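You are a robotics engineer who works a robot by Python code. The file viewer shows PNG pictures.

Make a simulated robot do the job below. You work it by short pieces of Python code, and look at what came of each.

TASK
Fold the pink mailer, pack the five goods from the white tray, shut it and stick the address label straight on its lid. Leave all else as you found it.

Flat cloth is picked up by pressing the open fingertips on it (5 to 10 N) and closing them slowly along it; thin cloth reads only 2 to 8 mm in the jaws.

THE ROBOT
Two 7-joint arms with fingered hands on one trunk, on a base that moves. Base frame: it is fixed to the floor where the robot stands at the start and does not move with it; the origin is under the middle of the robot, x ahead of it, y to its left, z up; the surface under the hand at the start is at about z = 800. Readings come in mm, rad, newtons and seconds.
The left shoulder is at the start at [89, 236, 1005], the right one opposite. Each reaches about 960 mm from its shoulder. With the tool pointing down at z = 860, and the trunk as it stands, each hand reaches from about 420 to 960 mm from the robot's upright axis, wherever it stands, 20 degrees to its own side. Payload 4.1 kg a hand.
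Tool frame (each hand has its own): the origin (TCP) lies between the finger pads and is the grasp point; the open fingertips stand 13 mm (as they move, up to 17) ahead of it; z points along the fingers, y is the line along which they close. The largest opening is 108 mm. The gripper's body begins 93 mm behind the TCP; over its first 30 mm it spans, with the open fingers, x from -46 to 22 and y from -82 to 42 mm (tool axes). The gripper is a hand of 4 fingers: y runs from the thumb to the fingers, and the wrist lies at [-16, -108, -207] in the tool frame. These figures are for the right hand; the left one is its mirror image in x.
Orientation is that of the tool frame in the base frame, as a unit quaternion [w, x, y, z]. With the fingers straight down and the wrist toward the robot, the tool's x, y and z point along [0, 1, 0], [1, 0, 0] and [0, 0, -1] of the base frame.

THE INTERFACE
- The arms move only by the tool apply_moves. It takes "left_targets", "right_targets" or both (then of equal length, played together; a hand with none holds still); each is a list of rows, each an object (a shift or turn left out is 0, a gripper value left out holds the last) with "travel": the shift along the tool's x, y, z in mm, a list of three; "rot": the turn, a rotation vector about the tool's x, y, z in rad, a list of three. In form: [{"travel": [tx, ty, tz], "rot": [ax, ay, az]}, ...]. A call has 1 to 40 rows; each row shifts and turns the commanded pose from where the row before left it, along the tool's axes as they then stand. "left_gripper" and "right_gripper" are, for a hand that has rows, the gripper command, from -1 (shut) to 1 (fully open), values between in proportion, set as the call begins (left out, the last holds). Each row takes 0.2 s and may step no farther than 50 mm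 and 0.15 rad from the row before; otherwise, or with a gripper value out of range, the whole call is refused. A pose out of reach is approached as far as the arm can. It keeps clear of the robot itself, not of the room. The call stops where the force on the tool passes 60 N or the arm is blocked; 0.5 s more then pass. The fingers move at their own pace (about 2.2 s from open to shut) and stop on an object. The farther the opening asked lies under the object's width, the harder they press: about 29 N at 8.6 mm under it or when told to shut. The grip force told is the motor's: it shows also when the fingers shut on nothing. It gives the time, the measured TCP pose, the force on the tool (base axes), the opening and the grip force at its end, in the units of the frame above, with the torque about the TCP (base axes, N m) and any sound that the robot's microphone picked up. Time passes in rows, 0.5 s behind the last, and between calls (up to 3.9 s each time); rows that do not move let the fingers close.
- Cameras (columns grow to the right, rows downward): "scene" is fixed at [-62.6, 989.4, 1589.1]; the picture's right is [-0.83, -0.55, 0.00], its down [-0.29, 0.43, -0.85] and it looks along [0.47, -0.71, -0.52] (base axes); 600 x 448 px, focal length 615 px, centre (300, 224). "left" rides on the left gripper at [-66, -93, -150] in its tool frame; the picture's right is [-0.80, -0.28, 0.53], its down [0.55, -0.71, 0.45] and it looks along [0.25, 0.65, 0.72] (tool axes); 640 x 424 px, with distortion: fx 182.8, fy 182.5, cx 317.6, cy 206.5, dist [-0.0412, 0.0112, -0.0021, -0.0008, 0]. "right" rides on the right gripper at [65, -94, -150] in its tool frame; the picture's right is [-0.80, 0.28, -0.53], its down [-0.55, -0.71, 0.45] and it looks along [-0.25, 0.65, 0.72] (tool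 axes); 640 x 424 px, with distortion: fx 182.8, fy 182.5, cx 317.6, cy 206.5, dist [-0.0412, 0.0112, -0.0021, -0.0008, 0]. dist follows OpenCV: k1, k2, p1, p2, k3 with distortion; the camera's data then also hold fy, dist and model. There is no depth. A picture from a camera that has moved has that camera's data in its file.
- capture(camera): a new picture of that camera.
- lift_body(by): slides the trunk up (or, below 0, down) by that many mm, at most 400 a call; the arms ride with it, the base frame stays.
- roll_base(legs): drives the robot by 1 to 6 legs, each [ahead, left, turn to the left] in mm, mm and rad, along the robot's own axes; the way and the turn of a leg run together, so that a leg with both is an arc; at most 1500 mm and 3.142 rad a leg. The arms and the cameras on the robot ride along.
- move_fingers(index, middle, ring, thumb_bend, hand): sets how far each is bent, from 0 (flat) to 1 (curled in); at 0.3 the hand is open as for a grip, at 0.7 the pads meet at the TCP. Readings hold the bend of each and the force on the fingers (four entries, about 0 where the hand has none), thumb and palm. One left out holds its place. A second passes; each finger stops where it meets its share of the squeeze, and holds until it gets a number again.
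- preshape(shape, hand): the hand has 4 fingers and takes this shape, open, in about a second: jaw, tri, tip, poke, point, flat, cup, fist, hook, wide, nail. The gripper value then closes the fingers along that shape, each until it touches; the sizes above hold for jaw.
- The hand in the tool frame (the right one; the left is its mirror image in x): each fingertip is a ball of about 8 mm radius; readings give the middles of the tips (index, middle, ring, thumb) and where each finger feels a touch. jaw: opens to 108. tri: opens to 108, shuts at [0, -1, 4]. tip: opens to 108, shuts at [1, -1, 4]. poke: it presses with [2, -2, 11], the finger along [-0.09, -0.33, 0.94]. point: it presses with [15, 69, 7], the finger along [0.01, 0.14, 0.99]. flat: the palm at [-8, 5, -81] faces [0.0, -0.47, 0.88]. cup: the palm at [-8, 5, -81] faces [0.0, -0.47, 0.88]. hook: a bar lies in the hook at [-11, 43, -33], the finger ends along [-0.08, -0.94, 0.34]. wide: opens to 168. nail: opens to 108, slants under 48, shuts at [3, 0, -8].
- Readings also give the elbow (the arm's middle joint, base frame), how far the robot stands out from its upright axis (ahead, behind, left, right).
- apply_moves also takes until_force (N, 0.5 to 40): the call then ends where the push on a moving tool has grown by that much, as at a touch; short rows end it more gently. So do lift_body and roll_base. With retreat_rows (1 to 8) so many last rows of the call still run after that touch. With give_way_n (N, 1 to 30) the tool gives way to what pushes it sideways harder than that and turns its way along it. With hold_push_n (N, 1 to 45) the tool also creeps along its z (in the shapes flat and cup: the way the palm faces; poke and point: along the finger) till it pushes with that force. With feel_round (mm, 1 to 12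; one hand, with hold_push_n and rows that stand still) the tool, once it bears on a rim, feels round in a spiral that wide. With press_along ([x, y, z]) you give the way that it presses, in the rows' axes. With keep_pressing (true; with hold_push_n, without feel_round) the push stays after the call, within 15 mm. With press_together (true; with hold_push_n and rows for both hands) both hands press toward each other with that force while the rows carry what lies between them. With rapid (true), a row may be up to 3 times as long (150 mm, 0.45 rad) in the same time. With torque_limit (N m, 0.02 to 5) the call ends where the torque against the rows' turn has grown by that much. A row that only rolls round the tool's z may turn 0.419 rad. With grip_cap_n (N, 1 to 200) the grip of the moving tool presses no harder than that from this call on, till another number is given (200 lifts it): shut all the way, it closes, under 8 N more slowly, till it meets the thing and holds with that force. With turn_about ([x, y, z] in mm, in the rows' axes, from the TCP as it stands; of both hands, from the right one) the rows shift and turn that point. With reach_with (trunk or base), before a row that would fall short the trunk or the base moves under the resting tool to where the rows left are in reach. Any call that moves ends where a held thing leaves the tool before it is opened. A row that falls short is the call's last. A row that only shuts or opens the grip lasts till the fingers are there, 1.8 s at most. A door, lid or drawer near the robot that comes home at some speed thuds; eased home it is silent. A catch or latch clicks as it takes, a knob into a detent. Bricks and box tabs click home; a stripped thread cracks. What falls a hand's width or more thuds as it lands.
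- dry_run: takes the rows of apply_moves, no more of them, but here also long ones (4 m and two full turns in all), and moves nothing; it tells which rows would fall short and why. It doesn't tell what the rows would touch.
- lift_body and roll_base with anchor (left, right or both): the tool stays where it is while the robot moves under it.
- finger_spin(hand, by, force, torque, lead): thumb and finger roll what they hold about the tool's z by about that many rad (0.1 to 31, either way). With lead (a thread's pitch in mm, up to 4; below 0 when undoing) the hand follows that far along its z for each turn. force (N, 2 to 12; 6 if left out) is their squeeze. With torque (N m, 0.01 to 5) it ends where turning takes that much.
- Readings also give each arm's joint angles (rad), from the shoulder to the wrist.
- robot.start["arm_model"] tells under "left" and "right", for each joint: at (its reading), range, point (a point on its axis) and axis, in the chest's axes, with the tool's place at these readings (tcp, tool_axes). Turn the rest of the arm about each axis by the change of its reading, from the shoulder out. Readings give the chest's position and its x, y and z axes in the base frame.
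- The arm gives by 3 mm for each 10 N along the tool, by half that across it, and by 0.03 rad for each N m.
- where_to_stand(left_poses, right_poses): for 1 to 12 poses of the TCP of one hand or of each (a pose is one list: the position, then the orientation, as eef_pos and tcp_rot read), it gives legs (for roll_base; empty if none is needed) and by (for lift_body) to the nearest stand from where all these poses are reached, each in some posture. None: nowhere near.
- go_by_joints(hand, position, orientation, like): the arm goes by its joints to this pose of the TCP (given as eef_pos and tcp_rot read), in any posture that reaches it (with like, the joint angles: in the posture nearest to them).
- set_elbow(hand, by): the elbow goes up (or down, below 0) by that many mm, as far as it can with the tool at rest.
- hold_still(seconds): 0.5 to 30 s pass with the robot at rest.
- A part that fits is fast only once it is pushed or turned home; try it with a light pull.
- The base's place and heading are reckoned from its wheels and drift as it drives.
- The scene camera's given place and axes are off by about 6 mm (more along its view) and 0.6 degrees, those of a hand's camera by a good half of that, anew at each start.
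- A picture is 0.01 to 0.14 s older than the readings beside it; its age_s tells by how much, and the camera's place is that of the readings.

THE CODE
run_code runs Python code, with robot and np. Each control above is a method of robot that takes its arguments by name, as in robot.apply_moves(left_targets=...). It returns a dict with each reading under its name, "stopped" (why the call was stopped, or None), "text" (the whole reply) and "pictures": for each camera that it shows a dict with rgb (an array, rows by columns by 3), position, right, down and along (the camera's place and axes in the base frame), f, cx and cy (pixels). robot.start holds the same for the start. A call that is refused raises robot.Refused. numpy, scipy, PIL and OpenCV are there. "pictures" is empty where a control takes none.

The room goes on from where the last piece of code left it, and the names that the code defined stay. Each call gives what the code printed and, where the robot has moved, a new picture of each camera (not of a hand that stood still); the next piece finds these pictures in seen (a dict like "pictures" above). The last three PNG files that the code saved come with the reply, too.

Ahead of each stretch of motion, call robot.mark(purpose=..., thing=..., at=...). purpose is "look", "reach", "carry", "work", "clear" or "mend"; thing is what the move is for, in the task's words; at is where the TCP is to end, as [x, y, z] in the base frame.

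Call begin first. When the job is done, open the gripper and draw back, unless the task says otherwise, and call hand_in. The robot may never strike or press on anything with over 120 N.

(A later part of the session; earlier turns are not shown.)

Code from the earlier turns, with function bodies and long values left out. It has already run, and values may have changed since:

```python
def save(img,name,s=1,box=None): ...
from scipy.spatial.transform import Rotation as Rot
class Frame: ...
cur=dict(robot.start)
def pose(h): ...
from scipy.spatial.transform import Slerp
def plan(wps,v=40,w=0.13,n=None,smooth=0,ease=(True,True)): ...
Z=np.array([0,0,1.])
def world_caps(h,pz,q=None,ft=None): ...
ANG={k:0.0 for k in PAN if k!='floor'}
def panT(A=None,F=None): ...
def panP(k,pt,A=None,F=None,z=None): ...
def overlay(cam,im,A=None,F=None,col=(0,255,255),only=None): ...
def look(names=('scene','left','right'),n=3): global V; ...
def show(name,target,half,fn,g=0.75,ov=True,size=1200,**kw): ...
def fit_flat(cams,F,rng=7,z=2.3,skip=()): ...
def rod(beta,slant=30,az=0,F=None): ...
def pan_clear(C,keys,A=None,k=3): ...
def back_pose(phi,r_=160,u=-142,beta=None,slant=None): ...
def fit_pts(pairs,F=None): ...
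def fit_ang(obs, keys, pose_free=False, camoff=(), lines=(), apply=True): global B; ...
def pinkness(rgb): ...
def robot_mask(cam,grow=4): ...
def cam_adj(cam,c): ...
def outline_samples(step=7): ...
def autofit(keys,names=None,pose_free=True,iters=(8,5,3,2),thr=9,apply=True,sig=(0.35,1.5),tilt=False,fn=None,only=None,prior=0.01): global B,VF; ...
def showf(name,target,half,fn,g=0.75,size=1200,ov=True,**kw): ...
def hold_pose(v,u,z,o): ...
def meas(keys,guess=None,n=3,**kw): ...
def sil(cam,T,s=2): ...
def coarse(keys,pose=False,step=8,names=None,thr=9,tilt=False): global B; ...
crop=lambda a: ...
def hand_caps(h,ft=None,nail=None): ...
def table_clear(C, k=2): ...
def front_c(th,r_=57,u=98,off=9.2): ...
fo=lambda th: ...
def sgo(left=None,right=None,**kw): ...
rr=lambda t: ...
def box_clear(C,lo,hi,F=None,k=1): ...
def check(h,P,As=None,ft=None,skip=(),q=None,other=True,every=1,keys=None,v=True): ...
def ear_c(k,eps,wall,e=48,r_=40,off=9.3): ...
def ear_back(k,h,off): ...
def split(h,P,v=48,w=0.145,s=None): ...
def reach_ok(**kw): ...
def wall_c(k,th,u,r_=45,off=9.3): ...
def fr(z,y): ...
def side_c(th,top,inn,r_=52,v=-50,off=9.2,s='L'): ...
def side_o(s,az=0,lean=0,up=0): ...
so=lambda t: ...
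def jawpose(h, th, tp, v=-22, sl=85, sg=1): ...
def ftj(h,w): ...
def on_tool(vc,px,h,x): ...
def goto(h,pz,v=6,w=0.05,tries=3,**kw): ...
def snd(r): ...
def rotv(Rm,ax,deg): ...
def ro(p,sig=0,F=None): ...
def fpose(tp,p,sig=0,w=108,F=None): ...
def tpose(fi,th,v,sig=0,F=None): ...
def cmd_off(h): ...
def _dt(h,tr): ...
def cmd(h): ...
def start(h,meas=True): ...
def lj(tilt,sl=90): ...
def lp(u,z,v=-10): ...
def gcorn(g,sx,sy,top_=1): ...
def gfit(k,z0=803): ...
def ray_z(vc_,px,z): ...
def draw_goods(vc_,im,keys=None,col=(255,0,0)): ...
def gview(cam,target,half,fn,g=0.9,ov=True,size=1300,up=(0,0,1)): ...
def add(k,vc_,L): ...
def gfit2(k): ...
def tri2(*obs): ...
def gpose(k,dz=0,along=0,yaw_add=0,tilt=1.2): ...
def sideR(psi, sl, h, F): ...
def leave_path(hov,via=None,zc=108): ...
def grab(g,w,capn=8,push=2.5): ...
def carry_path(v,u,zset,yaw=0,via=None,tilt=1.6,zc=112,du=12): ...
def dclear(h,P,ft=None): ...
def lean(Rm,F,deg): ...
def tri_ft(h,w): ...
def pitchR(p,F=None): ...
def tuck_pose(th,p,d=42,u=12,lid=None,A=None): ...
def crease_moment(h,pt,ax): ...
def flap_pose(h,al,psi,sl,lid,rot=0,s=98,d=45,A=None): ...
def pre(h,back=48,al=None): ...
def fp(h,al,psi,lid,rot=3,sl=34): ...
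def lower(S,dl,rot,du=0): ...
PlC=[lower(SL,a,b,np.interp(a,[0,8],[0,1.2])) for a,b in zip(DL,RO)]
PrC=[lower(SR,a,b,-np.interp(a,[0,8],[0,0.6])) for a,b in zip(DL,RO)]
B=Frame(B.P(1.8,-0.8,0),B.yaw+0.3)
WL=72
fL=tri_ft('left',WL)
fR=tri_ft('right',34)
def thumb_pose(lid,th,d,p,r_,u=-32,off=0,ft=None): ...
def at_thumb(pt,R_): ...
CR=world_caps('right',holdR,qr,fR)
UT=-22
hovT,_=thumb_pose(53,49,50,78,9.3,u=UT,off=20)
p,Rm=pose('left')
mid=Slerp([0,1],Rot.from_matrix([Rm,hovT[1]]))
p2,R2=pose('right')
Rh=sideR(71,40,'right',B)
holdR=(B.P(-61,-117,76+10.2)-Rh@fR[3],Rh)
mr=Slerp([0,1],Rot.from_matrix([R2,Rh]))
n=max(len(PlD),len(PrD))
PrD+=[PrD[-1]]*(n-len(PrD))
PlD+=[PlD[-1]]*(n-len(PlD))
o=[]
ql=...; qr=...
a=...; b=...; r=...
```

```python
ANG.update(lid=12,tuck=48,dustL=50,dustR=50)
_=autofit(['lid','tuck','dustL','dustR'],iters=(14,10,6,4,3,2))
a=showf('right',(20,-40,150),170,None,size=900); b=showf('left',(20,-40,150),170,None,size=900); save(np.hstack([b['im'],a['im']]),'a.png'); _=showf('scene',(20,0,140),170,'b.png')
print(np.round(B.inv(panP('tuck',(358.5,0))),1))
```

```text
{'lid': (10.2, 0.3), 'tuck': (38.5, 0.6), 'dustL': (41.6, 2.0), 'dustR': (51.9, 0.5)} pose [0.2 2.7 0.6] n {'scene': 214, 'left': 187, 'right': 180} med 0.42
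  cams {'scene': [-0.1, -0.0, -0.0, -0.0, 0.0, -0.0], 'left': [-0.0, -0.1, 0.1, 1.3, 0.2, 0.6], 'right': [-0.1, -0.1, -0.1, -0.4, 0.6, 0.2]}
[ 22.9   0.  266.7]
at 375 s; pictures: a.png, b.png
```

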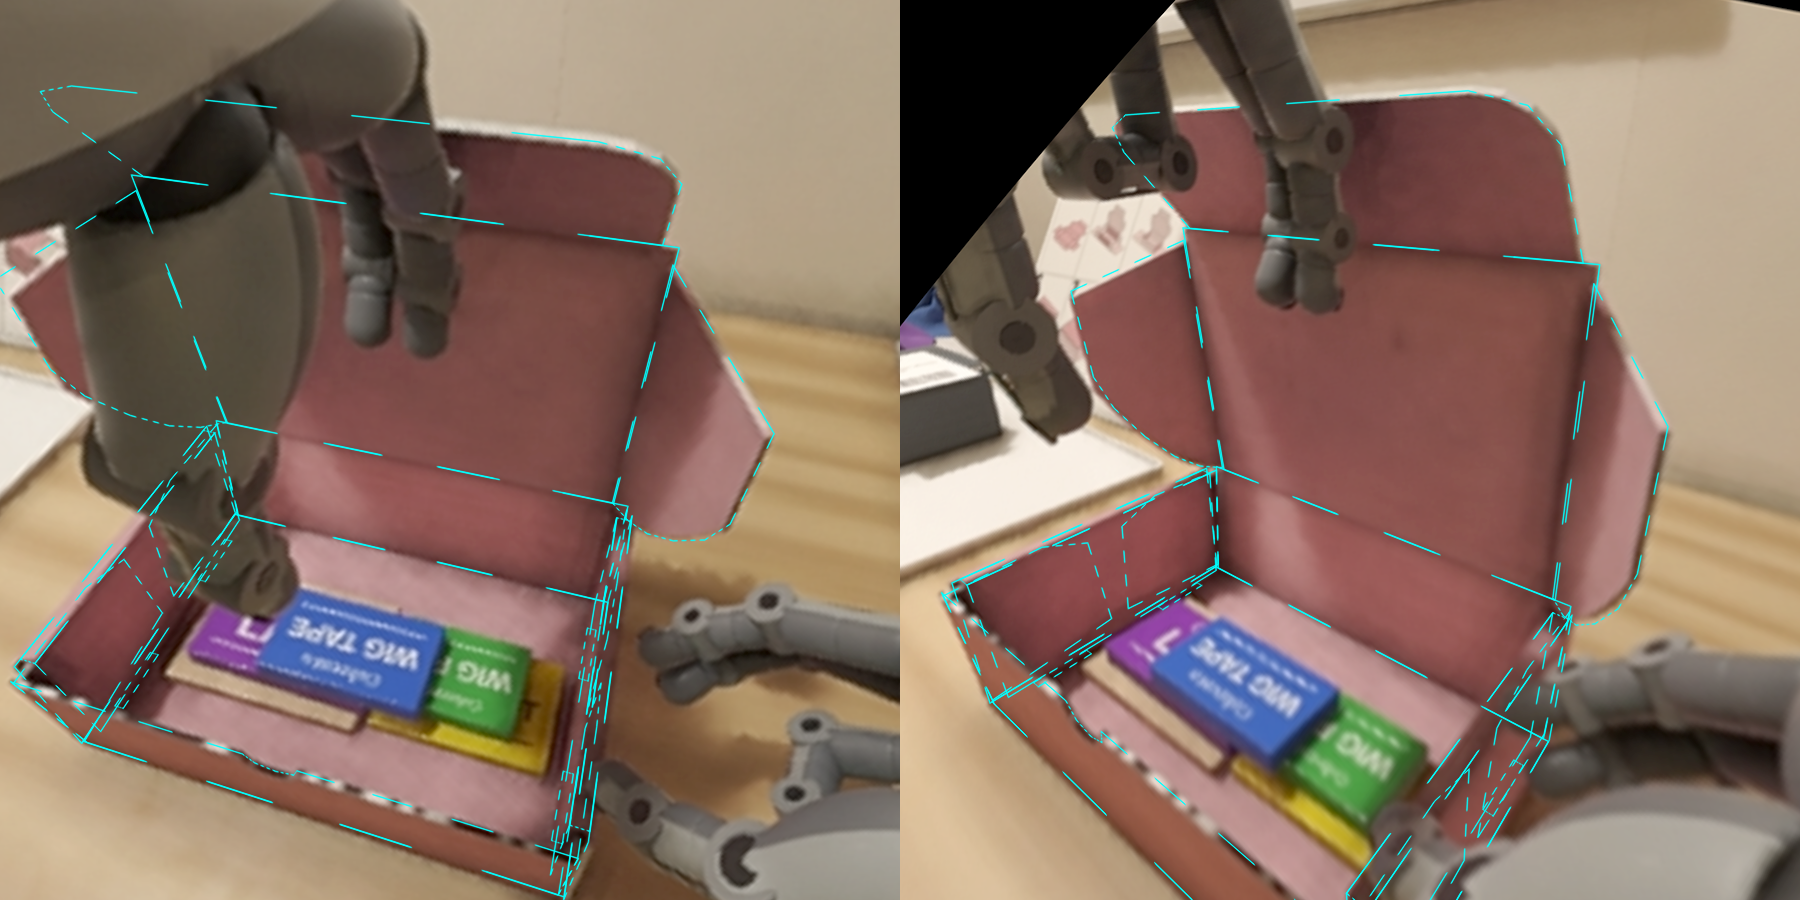

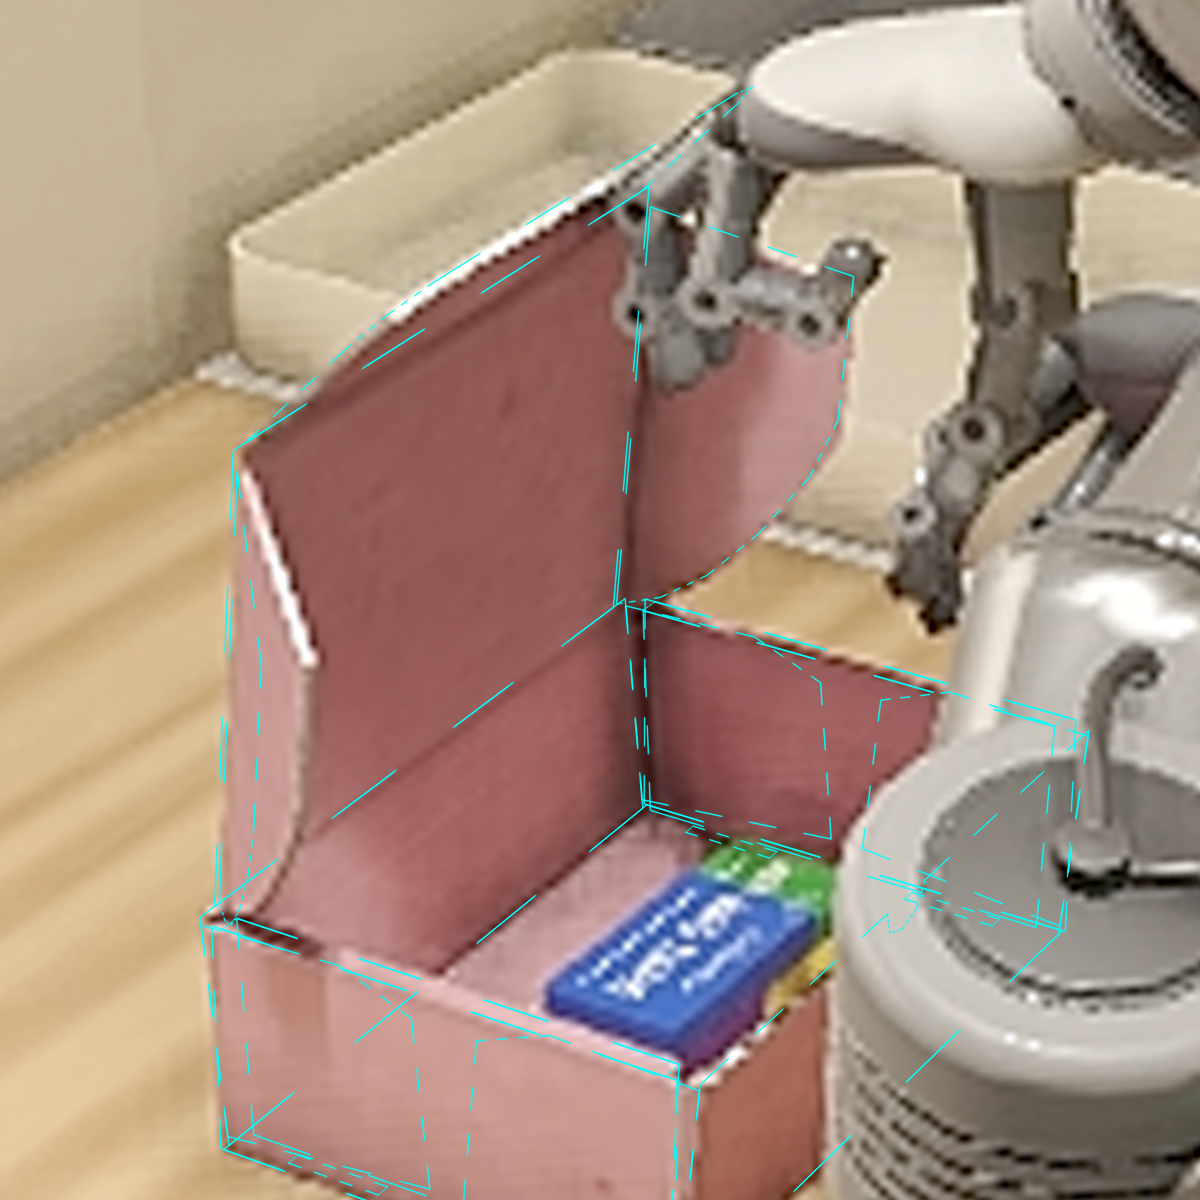

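```python
B=Frame(B.P(0,-2.0,0),B.yaw-0.3)
A1=dict(ANG,lid=24,tuck=47,dustL=52,dustR=52); A2=dict(A1,lid=31)
def pre2(h,A,back=46):
    pz,_=flap_pose(h,A['dustL' if h=='left' else 'dustR'],30,34,A['lid'],10,s=102,d=46,A=A); return (pz[0]-pz[1][:,2]*back,pz[1])
preL,preR=pre2('left',A1,52),pre2('right',A1,52); print(np.round(B.inv(preL[0])),np.round(B.inv(preR[0])))
p,Rm=pose('left'); mid=Slerp([0,1],Rot.from_matrix([Rm,preL[1]]))
PlE=plan([(p,Rm),(B.P(-120,0,200),mid(0.15).as_matrix()),(B.P(-105,120,192),mid(0.7).as_matrix()),preL],v=32,w=0.135,smooth=25)
p2,R2=pose('right'); mr=Slerp([0,1],Rot.from_matrix([R2,preR[1]]))
PrE=plan([(p2,R2),(B.P(-70,-160,125),mr(0.15).as_matrix()),(B.P(-62,-170,175),mr(0.5).as_matrix()),preR],v=22,w=0.08,smooth=20,n=len(PlE))
ql=np.array(cur['left_joint angles']); qr=np.array(cur['right_joint angles'])
for i in range(len(PlE)):
    A=dict(A1,lid=min(31,10+6*(i+1)))
    qr,w1=check('right',[PrE[i]],As=[A],q=qr,ft=tri_ft('right',38),other=None,v=False); print(w1,end=' | ')
    ql,w=check('left',[PlE[i]],As=[A],q=ql,ft=tri_ft('left',max(38,72-10*i)),other=world_caps('right',PrE[i],qr,tri_ft('right',38)))
print(reach_ok(left=PlE,right=PrE))
```

```text
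[-32. 158. 183.] [ -32. -158.  183.]
15 | 0 e0 m0.34 [ 1.9  0.9 -1.7  1.4] [(-9, 'idx2', 'tuck'), (-7, 'mid2', 'tuck'), (-6, 'idx1', 'tuck')] [(185, 'th3', 'table')] [(86, 'cam', 'cam')]
18 | 0 e0 m0.36 [ 2.   0.9 -1.6  1.6] [(-6, 'idx2', 'tuck'), (-3, 'mid2', 'tuck'), (3, 'idx1', 'tuck')] [(183, 'th3', 'table')] [(93, 'cam', 'cam')]
24 | 0 e0 m0.37 [ 2.1  0.9 -1.6  1.7] [(7, 'idx2', 'tuck'), (8, 'idx3', 'tuck'), (10, 'mid2', 'tuck')] [(181, 'th3', 'table')] [(106, 'cam', 'cam')]
26 | 0 e0 m0.29 [ 2.2  0.9 -1.6  1.9] [(22, 'idx2', 'tuck'), (24, 'idx3', 'tuck'), (26, 'mid2', 'tuck')] [(179, 'th3', 'table')] [(123, 'cam', 'cam')]
26 | 0 e0 m0.23 [ 2.3  0.8 -1.6  2. ] [(25, 'idx2', 'tuck'), (27, 'idx3', 'tuck'), (31, 'mid2', 'tuck')] [(178, 'th3', 'table')] [(137, 'cam', 'cam')]
29 | 0 e0 m0.19 [ 2.3  0.7 -1.6  2.2] [(25, 'idx2', 'tuck'), (26, 'idx3', 'tuck'), (31, 'mid2', 'tuck')] [(176, 'th3', 'table')] [(152, 'cam', 'cam')]
33 | 0 e0 m0.15 [ 2.4  0.7 -1.6  2.3] [(25, 'idx2', 'tuck'), (26, 'idx3', 'tuck'), (36, 'mid2', 'tuck')] [(175, 'th3', 'table')] [(167, 'cam', 'cam')]
36 | 0 e0 m0.13 [ 2.4  0.6 -1.6  2.3] [(31, 'idx2', 'tuck'), (33, 'idx3', 'tuck'), (46, 'mid2', 'tuck')] [(174, 'th3', 'table')] [(181, 'cam', 'cam')]
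37 | 0 e0 m0.11 [ 2.4  0.5 -1.6  2.4] [(41, 'idx3', 'tuck'), (43, 'idx2', 'tuck'), (57, 'mid3', 'tuck')] [(173, 'th3', 'table')] [(193, 'cam', 'cam')]
36 | 0 e0 m0.13 [ 2.4  0.4 -1.7  2.5] [(46, 'idx3', 'tuck'), (54, 'idx2', 'tuck'), (59, 'mid3', 'dustL')] [(172, 'th3', 'table')] [(200, 'cam', 'cam')]
34 | 0 e0 m0.19 [ 2.3  0.3 -1.7  2.5] [(43, 'mid3', 'dustL'), (46, 'idx3', 'dustL'), (49, 'idx3', 'tuck')] [(171, 'th3', 'table')] [(201, 'cam', 'cam')]
30 | 0 e0 m0.26 [ 2.3  0.2 -1.7  2.5] [(31, 'mid3', 'dustL'), (36, 'idx3', 'dustL'), (48, 'th3', 'dustL')] [(162, 'fore', 'table')] [(203, 'cam', 'cam')]
27 | 0 e0 m0.32 [ 2.2  0.1 -1.7  2.5] [(30, 'mid3', 'dustL'), (33, 'th3', 'dustL'), (36, 'idx3', 'dustL')] [(139, 'fore2', 'table')] [(204, 'cam', 'cam')]
26 | 0 e0 m0.33 [ 2.2  0.1 -1.7  2.4] [(26, 'th3', 'dustL'), (31, 'mid3', 'dustL'), (37, 'idx3', 'dustL')] [(125, 'fore2', 'table')] [(202, 'wrist2', 'wrist2')]
True
at 375 s; pictures: scene
```

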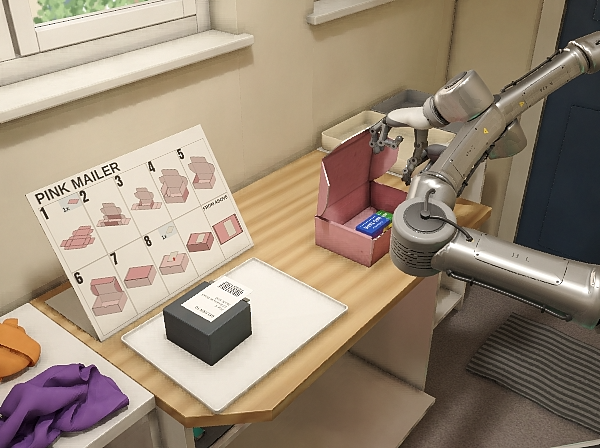

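```python
robot.mark(purpose='mend',thing='dust flaps of the pink mailer',at=[round(float(a)) for a in preL[0]])
r=sgo(left=PlE,right=PrE,lg=38,rg=38); snd(r); print(cur['left_joint angles'],cur['right_joint angles'])
ANG.update(A1); look(); _=autofit(['lid','tuck','dustL','dustR'],iters=(14,10,6,4,3,2))
a=showf('right',(20,-90,140),130,None,size=900); b=showf('left',(20,90,140),130,None,size=900); save(np.hstack([b['im'],a['im']]),'a.png'); _=showf('scene',(20,0,140),170,'b.png')
```

```text
t 379.1 stopped: None | 
  left box [-31.9 157.8 181.9] F [ 0.4 -0.3 -0.4] w 37.7 g 0.1 ff [0.0, 0.0, 0.0, 0.0, 0.0, 0.0]
  right box [ -31.9 -158.3  182.5] F [ 0.1 -0.2 -0.1] w 37.4 g 0.1 ff [0.1, 0.1, 0.0, 0.0, 0.0, 0.0]
  tips [[-12.2, 176.1, 191.3], [-43.4, 133.9, 176.7]] touch None [] mean [0. 0. 0.]
  tips [[-11.6, -176.6, 190.7], [-44.0, -134.4, 178.0]] touch None [] mean [0. 0. 0.]
   left rows 14 meas-aim [ 0.5  0.  -0.9] deg 0.29
   right rows 14 meas-aim [ 0.5 -0.5 -0.3] deg 0.34
[1.026, 0.803, -0.862, 2.185, 0.119, -1.674, 2.515] [2.112, 1.065, -1.904, 2.124, -2.438, 1.4, 0.056]
{'lid': (16.1, 0.2), 'tuck': (104.0, 1.9), 'dustL': (54.6, 0.7), 'dustR': (52.4, 0.8)} pose [-0.4  1.1  0.1] n {'scene': 272, 'left': 137, 'right': 67} med 0.37
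  cams {'scene': [-0.0, 0.0, -0.0, -0.0, 0.0, -0.0], 'left': [0.0, 0.2, -0.0, 0.7, 0.4, -0.1], 'right': [-0.2, -0.2, -0.1, -0.3, 0.4, -0.3]}
at 379 s; pictures: scene, right, left, a.png, b.png
```

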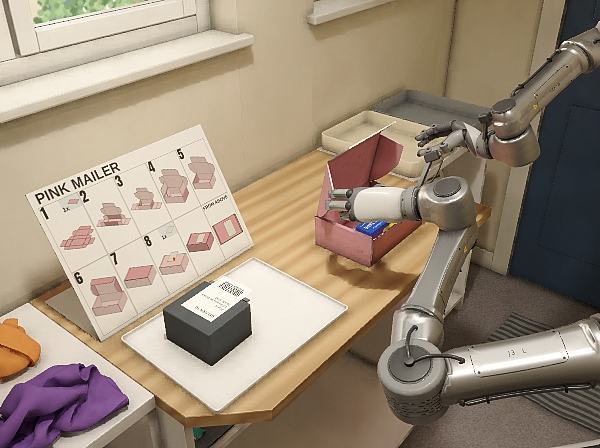

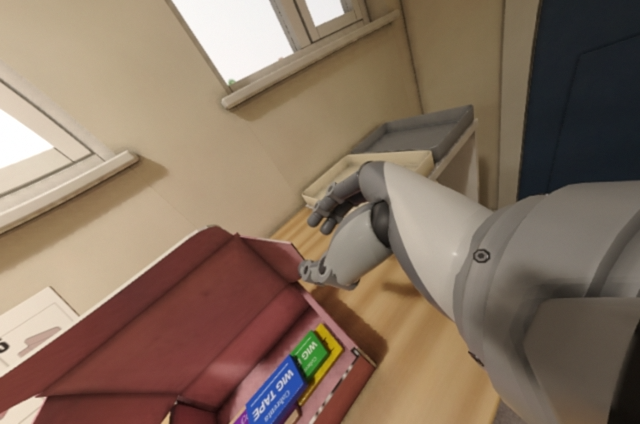

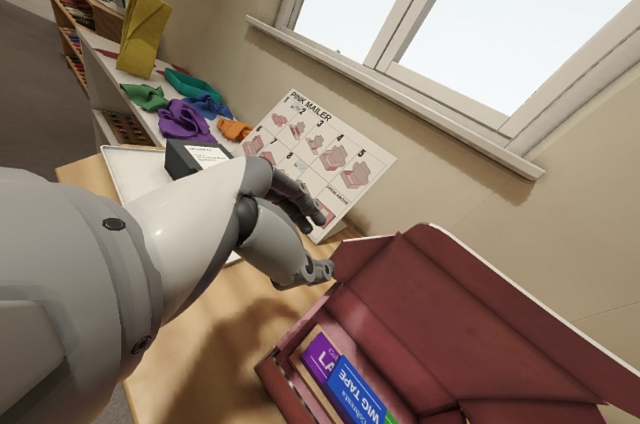

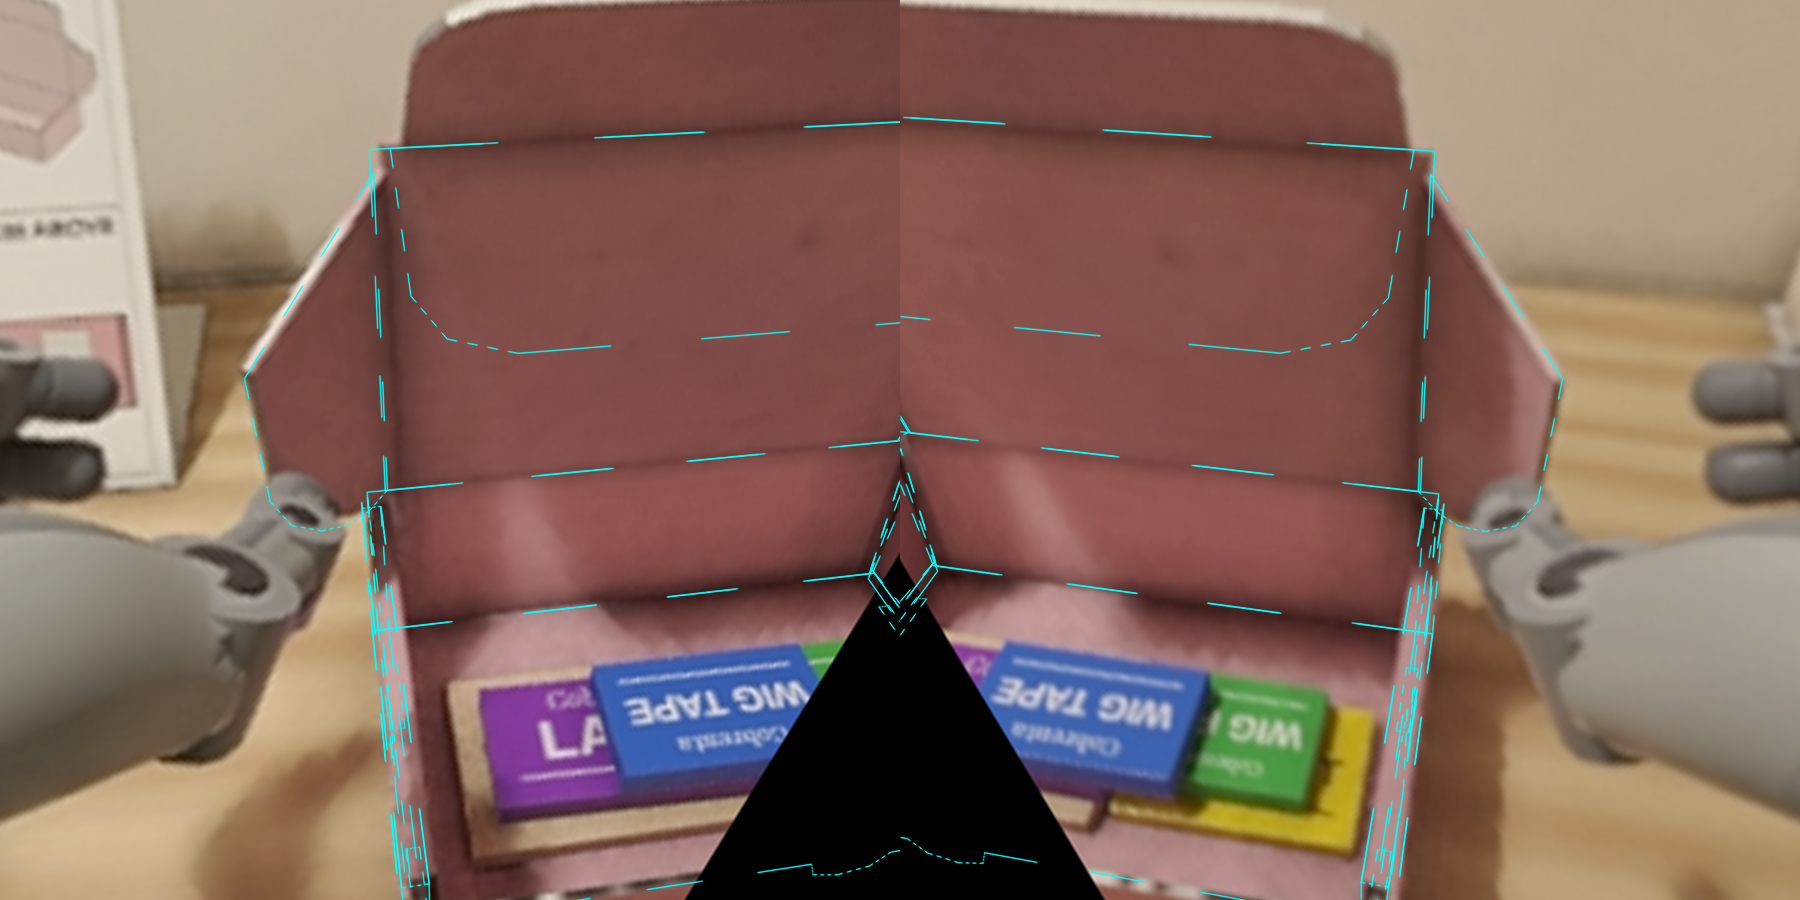

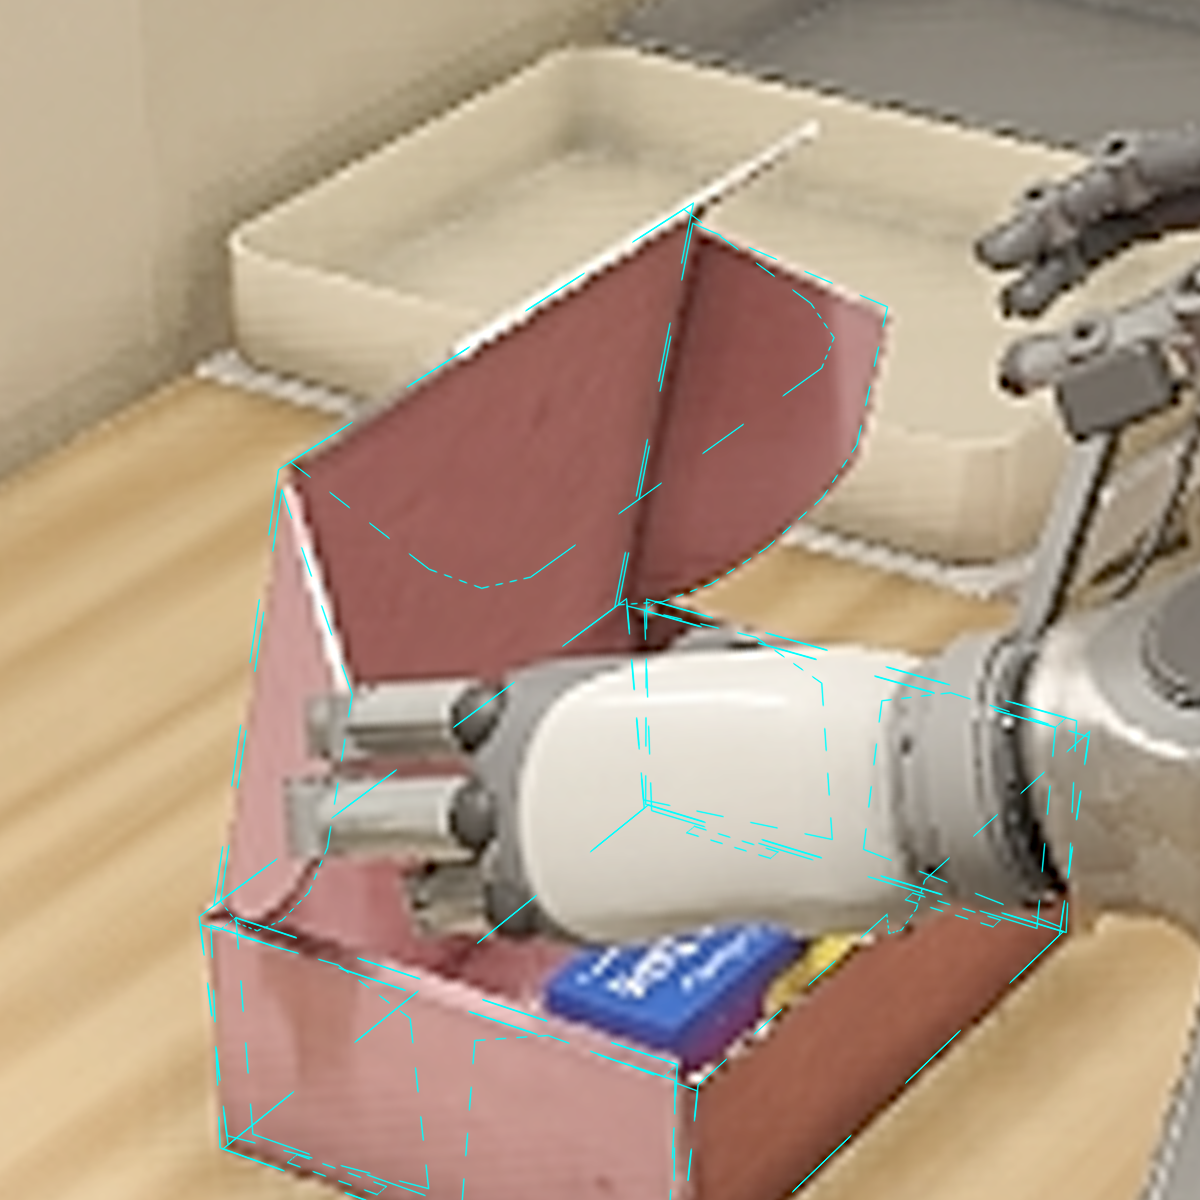

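```python
ANG.update(tuck=40,dustL=53.5,dustR=53); B=Frame(B.P(0,-0.8,0),B.yaw); A0=dict(ANG)
PIN={'left':(102,46),'right':(102,46)}
gl,gr=fp('left',53.5,29,16,5),fp('right',53,29,16,5)
r=sgo(left=plan([pose('left'),gl],n=6),right=plan([pose('right'),gr],n=6),lg=10,rg=10); snd(r)
als=[60,70,80,89,96,99]; lids=[15.5,14.5,13.5,13,13,13]
Pl=[gl]*2+[fp('left',a,28,l,4) for a,l in zip(als,lids)]; Pr=[gr]*2+[fp('right',a,28,l,4) for a,l in zip(als,lids)]
r=sgo(left=Pl,right=Pr,lg=0,rg=0,grip_cap_n=5); snd(r); print(cur['left_fingertips'],cur['right_fingertips'],cur['left_torque'],cur['right_torque'])
ANG.update(dustL=94,dustR=94,lid=13); look(); _=autofit(['lid','tuck'],iters=(6,4,3,2),only=['lid','tuck','back','outL','outR','front'],apply=False)
a=show('right',(40,-90,150),120,None,size=900); b=show('left',(40,90,150),120,None,size=900); save(np.hstack([b['im'],a['im']]),'a.png')
```

```text
t 380.8 stopped: None | 
  left box [ 21.3 134.9 170.9] F [-0.4 -0.   0. ] w 11.6 g 0.1 ff [0.1, 0.0, 0.1, 0.0, 0.0, 0.0]
  right box [  21.7 -135.2  168.6] F [0.4 0.3 0.2] w 8.8 g 0.1 ff [0.0, 0.0, 0.1, 0.0, 0.0, 0.0]
  tips [[32.7, 141.0, 177.8], [18.0, 123.7, 170.8]] touch None [] mean [0. 0. 0.]
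  tips [[35.3, -142.0, 176.5], [18.3, -121.2, 167.1]] touch None [] mean [0. 0. 0.]
   left rows 6 meas-aim [-0.4 -0.   1.4] deg 0.18
   right rows 6 meas-aim [-0.3  0.  -1. ] deg 0.18
t 383.3 stopped: None | 
  left box [ 16.5 101.  171. ] F [-1.3  7.4  1.9] w 0.0 g 4.9 ff [13.6, 2.0, 0.0, 0.0, 7.7, 0.0]
  right box [  17.6 -102.1  170.7] F [-0.6 -8.2 -0.6] w 0.6 g 4.9 ff [13.9, 2.5, 0.0, 0.1, 8.8, 0.1]
  tips [[30.6, 105.5, 176.7], [16.2, 90.0, 169.5]] touch [[-10.8, 8.4, 8.2], [4.8, 4.5, 12.2], None, [-0.8, -8.5, -6.7]] [[31.4, 102.5, 176.4], [25.8, 101.5, 160.8], [7.7, 95.8, 174.8]] mean [0. 0. 0.]
  tips [[30.9, -108.5, 176.9], [16.4, -93.3, 169.7]] touch [[12.3, 7.7, 7.4], [-4.6, 3.8, 11.3], None, [0.5, -7.1, -8.8]] [[32.3, -103.0, 177.8], [26.1, -102.4, 161.1], [7.8, -99.0, 175.4]] mean [0. 0. 0.]
   left rows 8 meas-aim [-1.6  1.7 -0.2] deg 0.61
   right rows 8 meas-aim [-0.4 -2.8 -0.5] deg 0.71
[[-10.0, 10.7, 6.3], [9.5, 8.0, 4.7], [27.6, -5.6, -68.6], [-1.4, -9.9, 4.7]] [[9.5, 11.9, 4.7], [-9.3, 8.3, 3.5], [-26.4, -6.4, -68.5], [0.9, -8.4, 2.9]] [-0.05, -0.05, 0.33] [0.03, 0.01, -0.31]
{'lid': (13.0, 0.3), 'tuck': (39.8, 0.6)} pose [ 4.1  1.8 -0.5] n {'scene': 171, 'left': 41, 'right': 40} med 0.2
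  cams {'scene': [-0.1, 0.0, -0.0, 0.0, 0.0, 0.0], 'left': [0.0, 0.1, 0.0, 0.3, 0.4, 0.2], 'right': [-0.1, 0.0, -0.1, 0.2, 0.9, 0.1]}
at 383 s; pictures: scene, right, left, a.png
```

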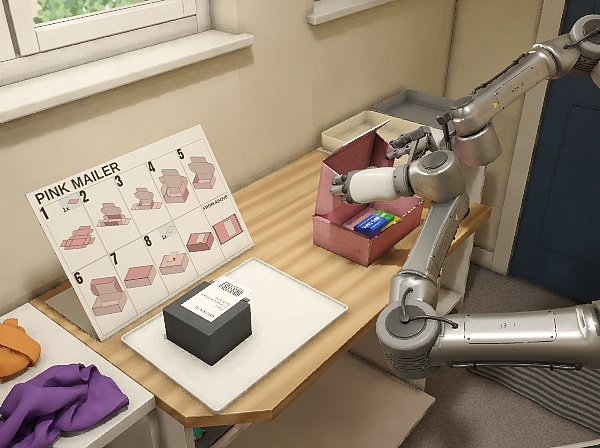

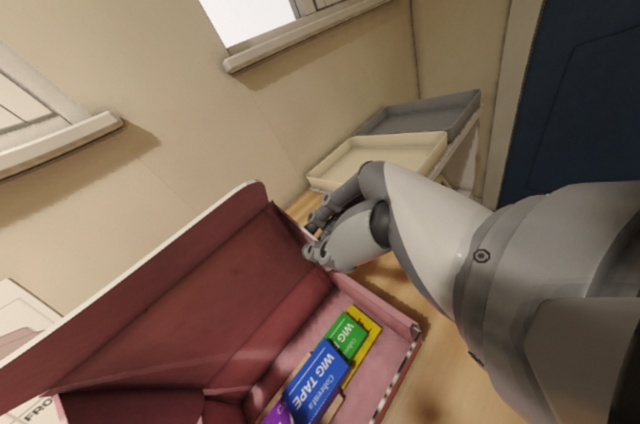

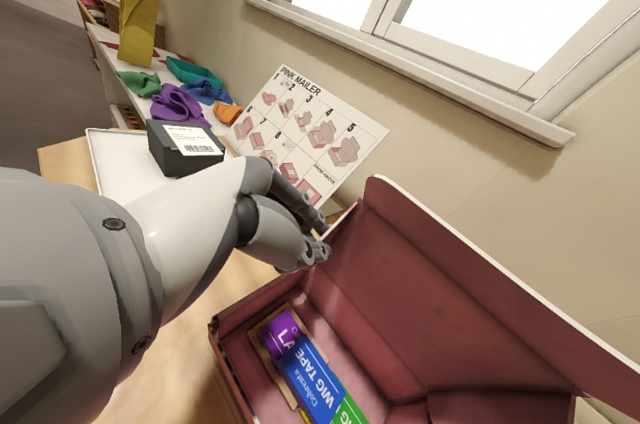

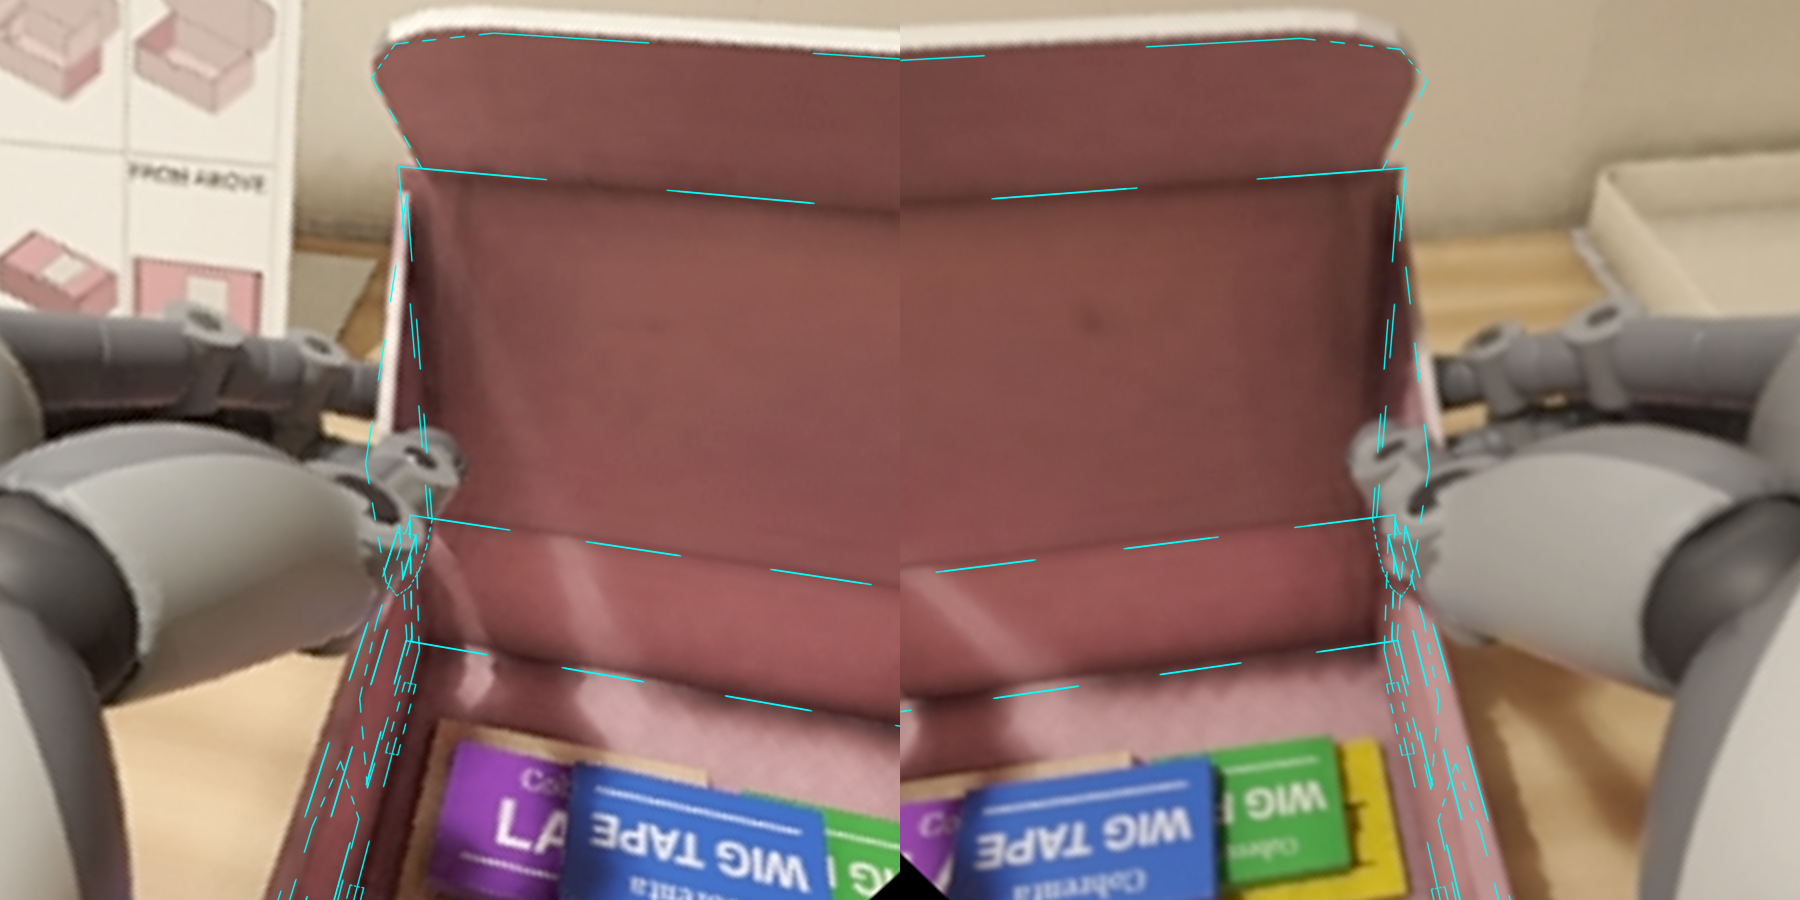

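```python
_=show('scene',(10,0,110),170,'b.png'); a=show('right',(-30,-90,50),110,None,size=900); b=show('left',(-30,90,50),110,None,size=900); save(np.hstack([b['im'],a['im']]),'a.png')
```

```text
at 383 s; pictures: b.png, a.png
```

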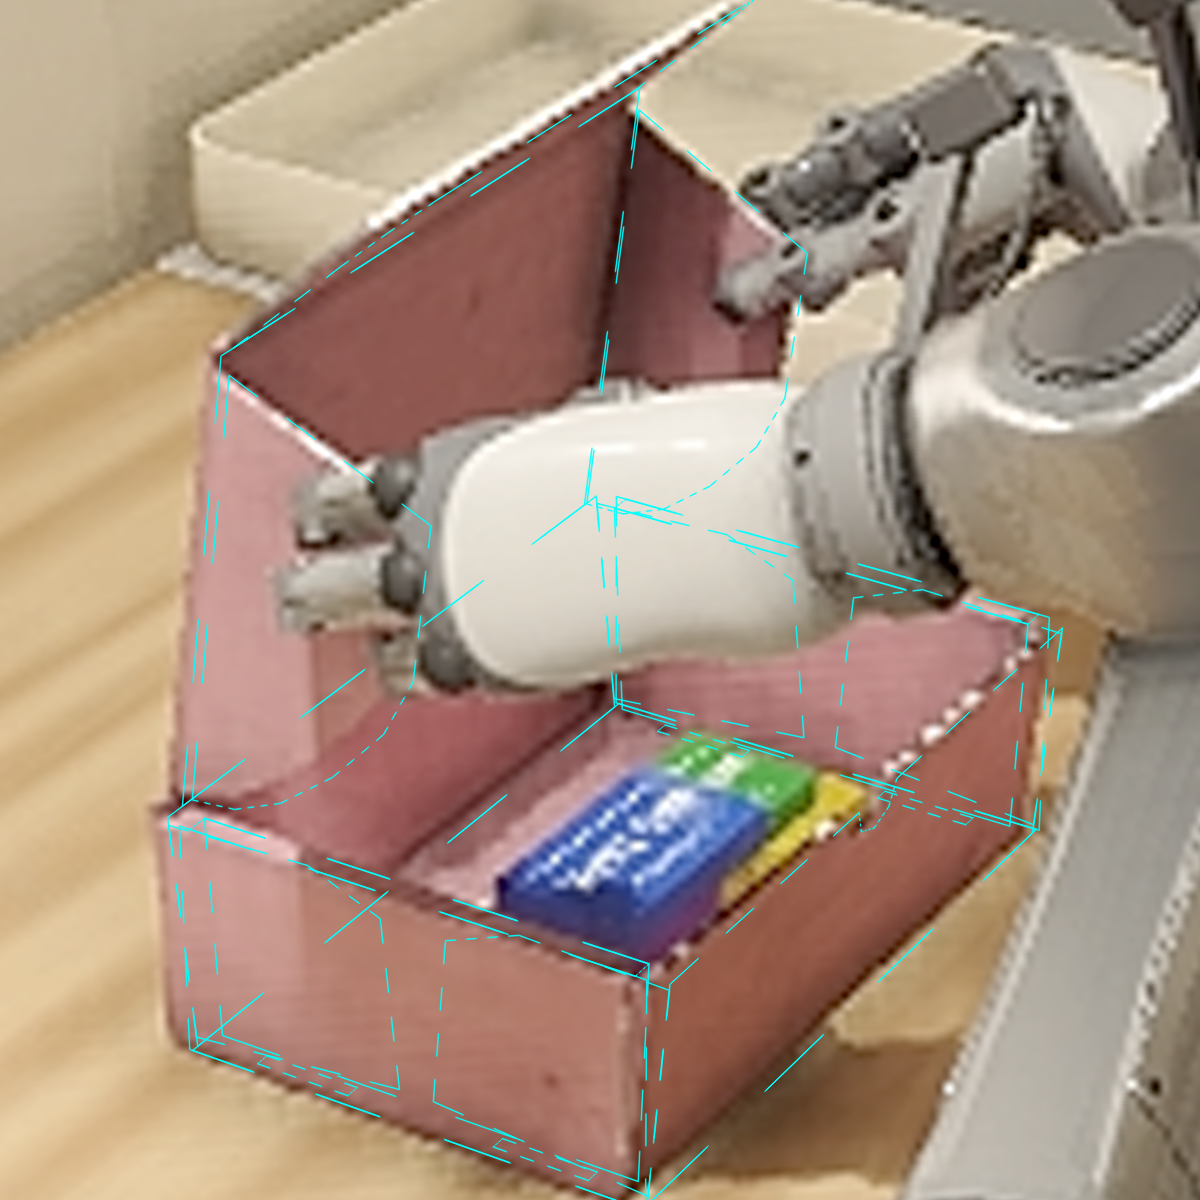

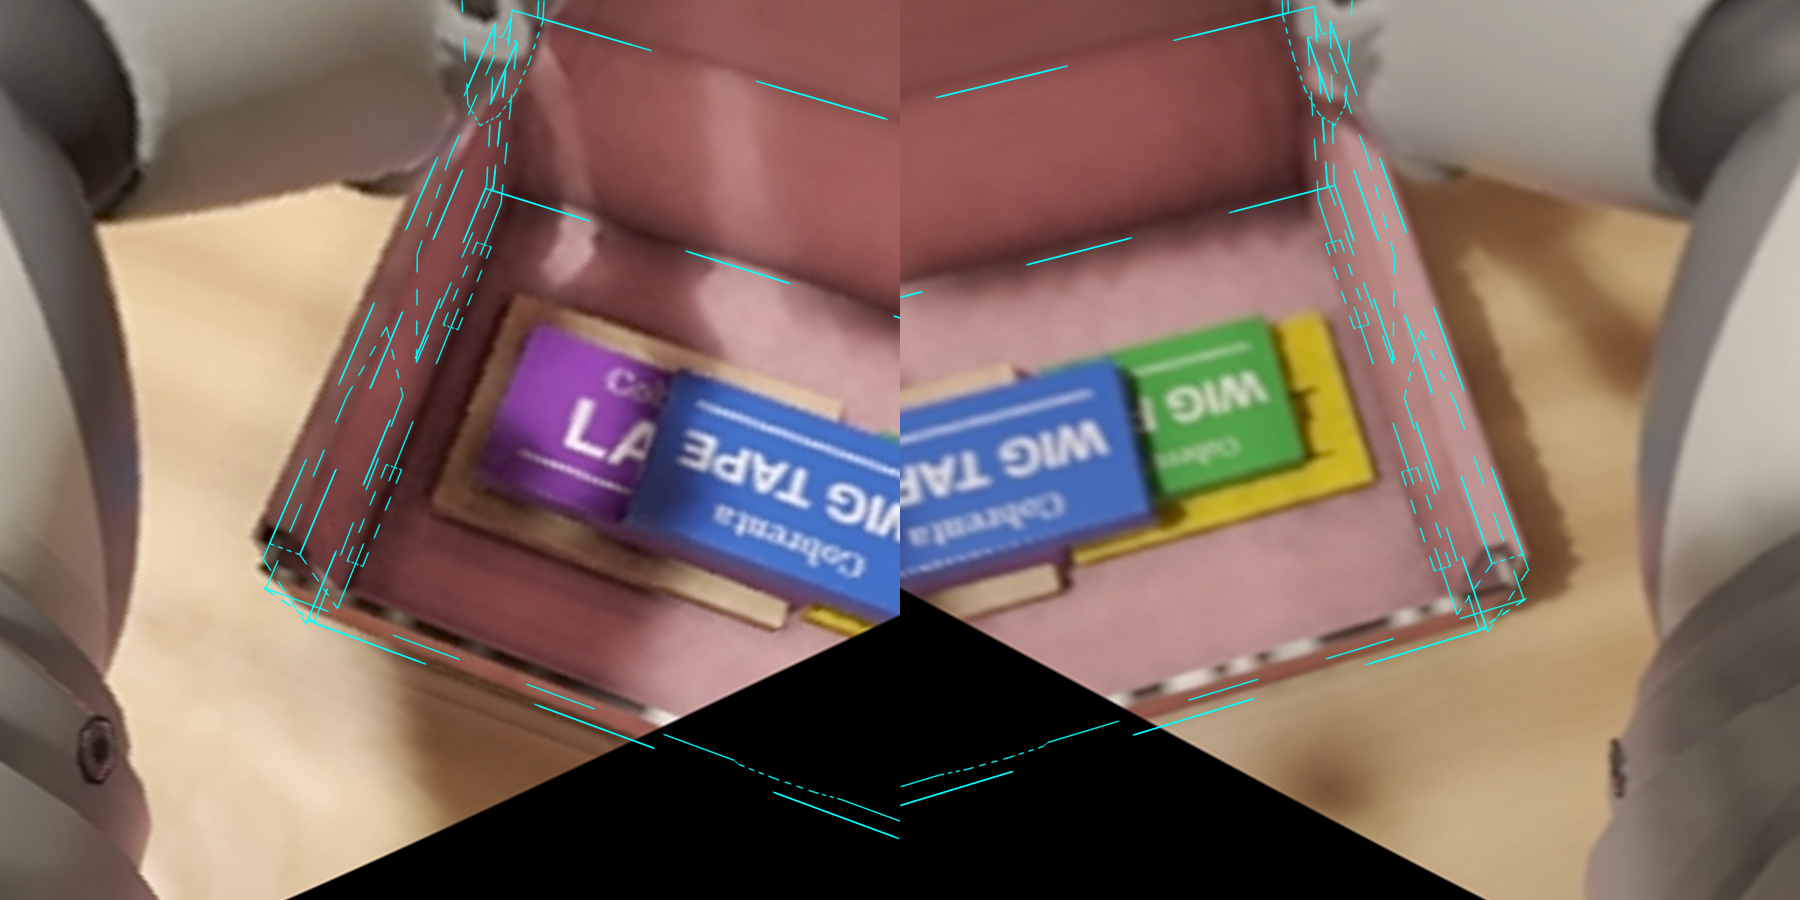

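```python
B=Frame(B.P(4.5,1.4,0),B.yaw-0.3); ANG.update(lid=13.2,tuck=40)
SL,SR=start('left'),start('right'); Hh=panP('lid',(147.5,0))
DL=[2,6,11,16,21,26,31,36,40,42]; RO=np.interp(DL,[0,14,28,42],[0,12,19,21])
PlC=[lower(SL,a,b,np.interp(a,[0,8],[0,1.9+0.8])) for a,b in zip(DL,RO)]; PrC=[lower(SR,a,b,np.interp(a,[0,8],[0,1.9-0.8])) for a,b in zip(DL,RO)]
print(np.round(B.inv(PlC[-1][0])),np.round(B.inv(PrC[-1][0])))
robot.mark(purpose='work',thing='lid of the pink mailer',at=[round(float(a)) for a in PlC[-1][0]])
r=sgo(left=PlC+[PlC[-1]]*2,right=PrC+[PrC[-1]]*2,lg=0,rg=0,grip_cap_n=4.5); snd(r); print(cur['left_fingertips'],cur['right_fingertips'],cur['left_torque'],cur['right_torque'])
ANG.update(lid=54); look(); _=autofit(['lid','tuck'],iters=(10,6,4,3,2),only=['lid','tuck','back','outL','outR','front'],apply=False)
a=show('right',(0,-60,100),130,None,size=900); b=show('left',(0,60,100),130,None,size=900); save(np.hstack([b['im'],a['im']]),'a.png'); _=show('scene',(10,0,100),160,'b.png')
```

```text
[-35. 101. 101.] [ -34. -100.  103.]
t 385.8 stopped: None | 
  left box [-33.8 102.4 102.4] F [-0.9  4.6  2.7] w 0.0 g 4.4 ff [9.7, 0.8, 0.0, 0.0, 5.9, 0.1]
  right box [ -33.8 -100.3  104.9] F [-0.9 -4.2  1.7] w 0.0 g 4.9 ff [8.5, 0.7, 0.0, 0.0, 4.5, 0.0]
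  tips [[-22.4, 108.8, 112.7], [-33.5, 91.4, 101.0]] touch [[-12.9, 9.2, 7.5], [5.2, 2.2, 11.5], None, [0.8, -8.8, -4.7]] [[-21.9, 104.5, 115.1], [-23.0, 101.3, 95.6], [-41.7, 96.5, 100.9]] mean [-1.32  4.98  2.46]
  tips [[-22.2, -106.1, 116.3], [-33.3, -90.8, 103.7]] touch [[12.0, 7.5, 7.5], [-6.3, 3.4, 10.5], None, [-1.5, -8.4, -10.6]] [[-22.8, -100.9, 116.5], [-23.4, -100.9, 97.5], [-47.0, -97.4, 103.8]] mean [-1.09 -4.87  2.19]
   left rows 12 meas-aim [1.2 1.7 1.2] deg 0.74
   right rows 12 meas-aim [ 0.  -0.7  1.9] deg 0.62
[[-9.4, 12.4, 5.9], [10.0, 6.2, 4.1], [27.6, -5.6, -68.6], [-1.4, -9.9, 4.7]] [[10.5, 12.3, 6.0], [-9.9, 8.3, 4.0], [-27.5, -6.0, -68.0], [1.4, -8.5, 4.4]] [-0.11, -0.13, 0.2] [0.06, -0.12, -0.19]
{'lid': (52.7, 0.2), 'tuck': (43.3, 1.5)} pose [ 2.   4.2 -1.2] n {'scene': 187, 'left': 54, 'right': 47} med 0.27
  cams {'scene': [-0.1, -0.0, -0.0, -0.0, 0.1, -0.0], 'left': [0.2, 0.2, 0.1, 0.7, 0.1, 0.9], 'right': [-0.1, 0.1, 0.0, 0.5, 0.0, -0.9]}
at 386 s; pictures: scene, right, left, a.png, b.png
```

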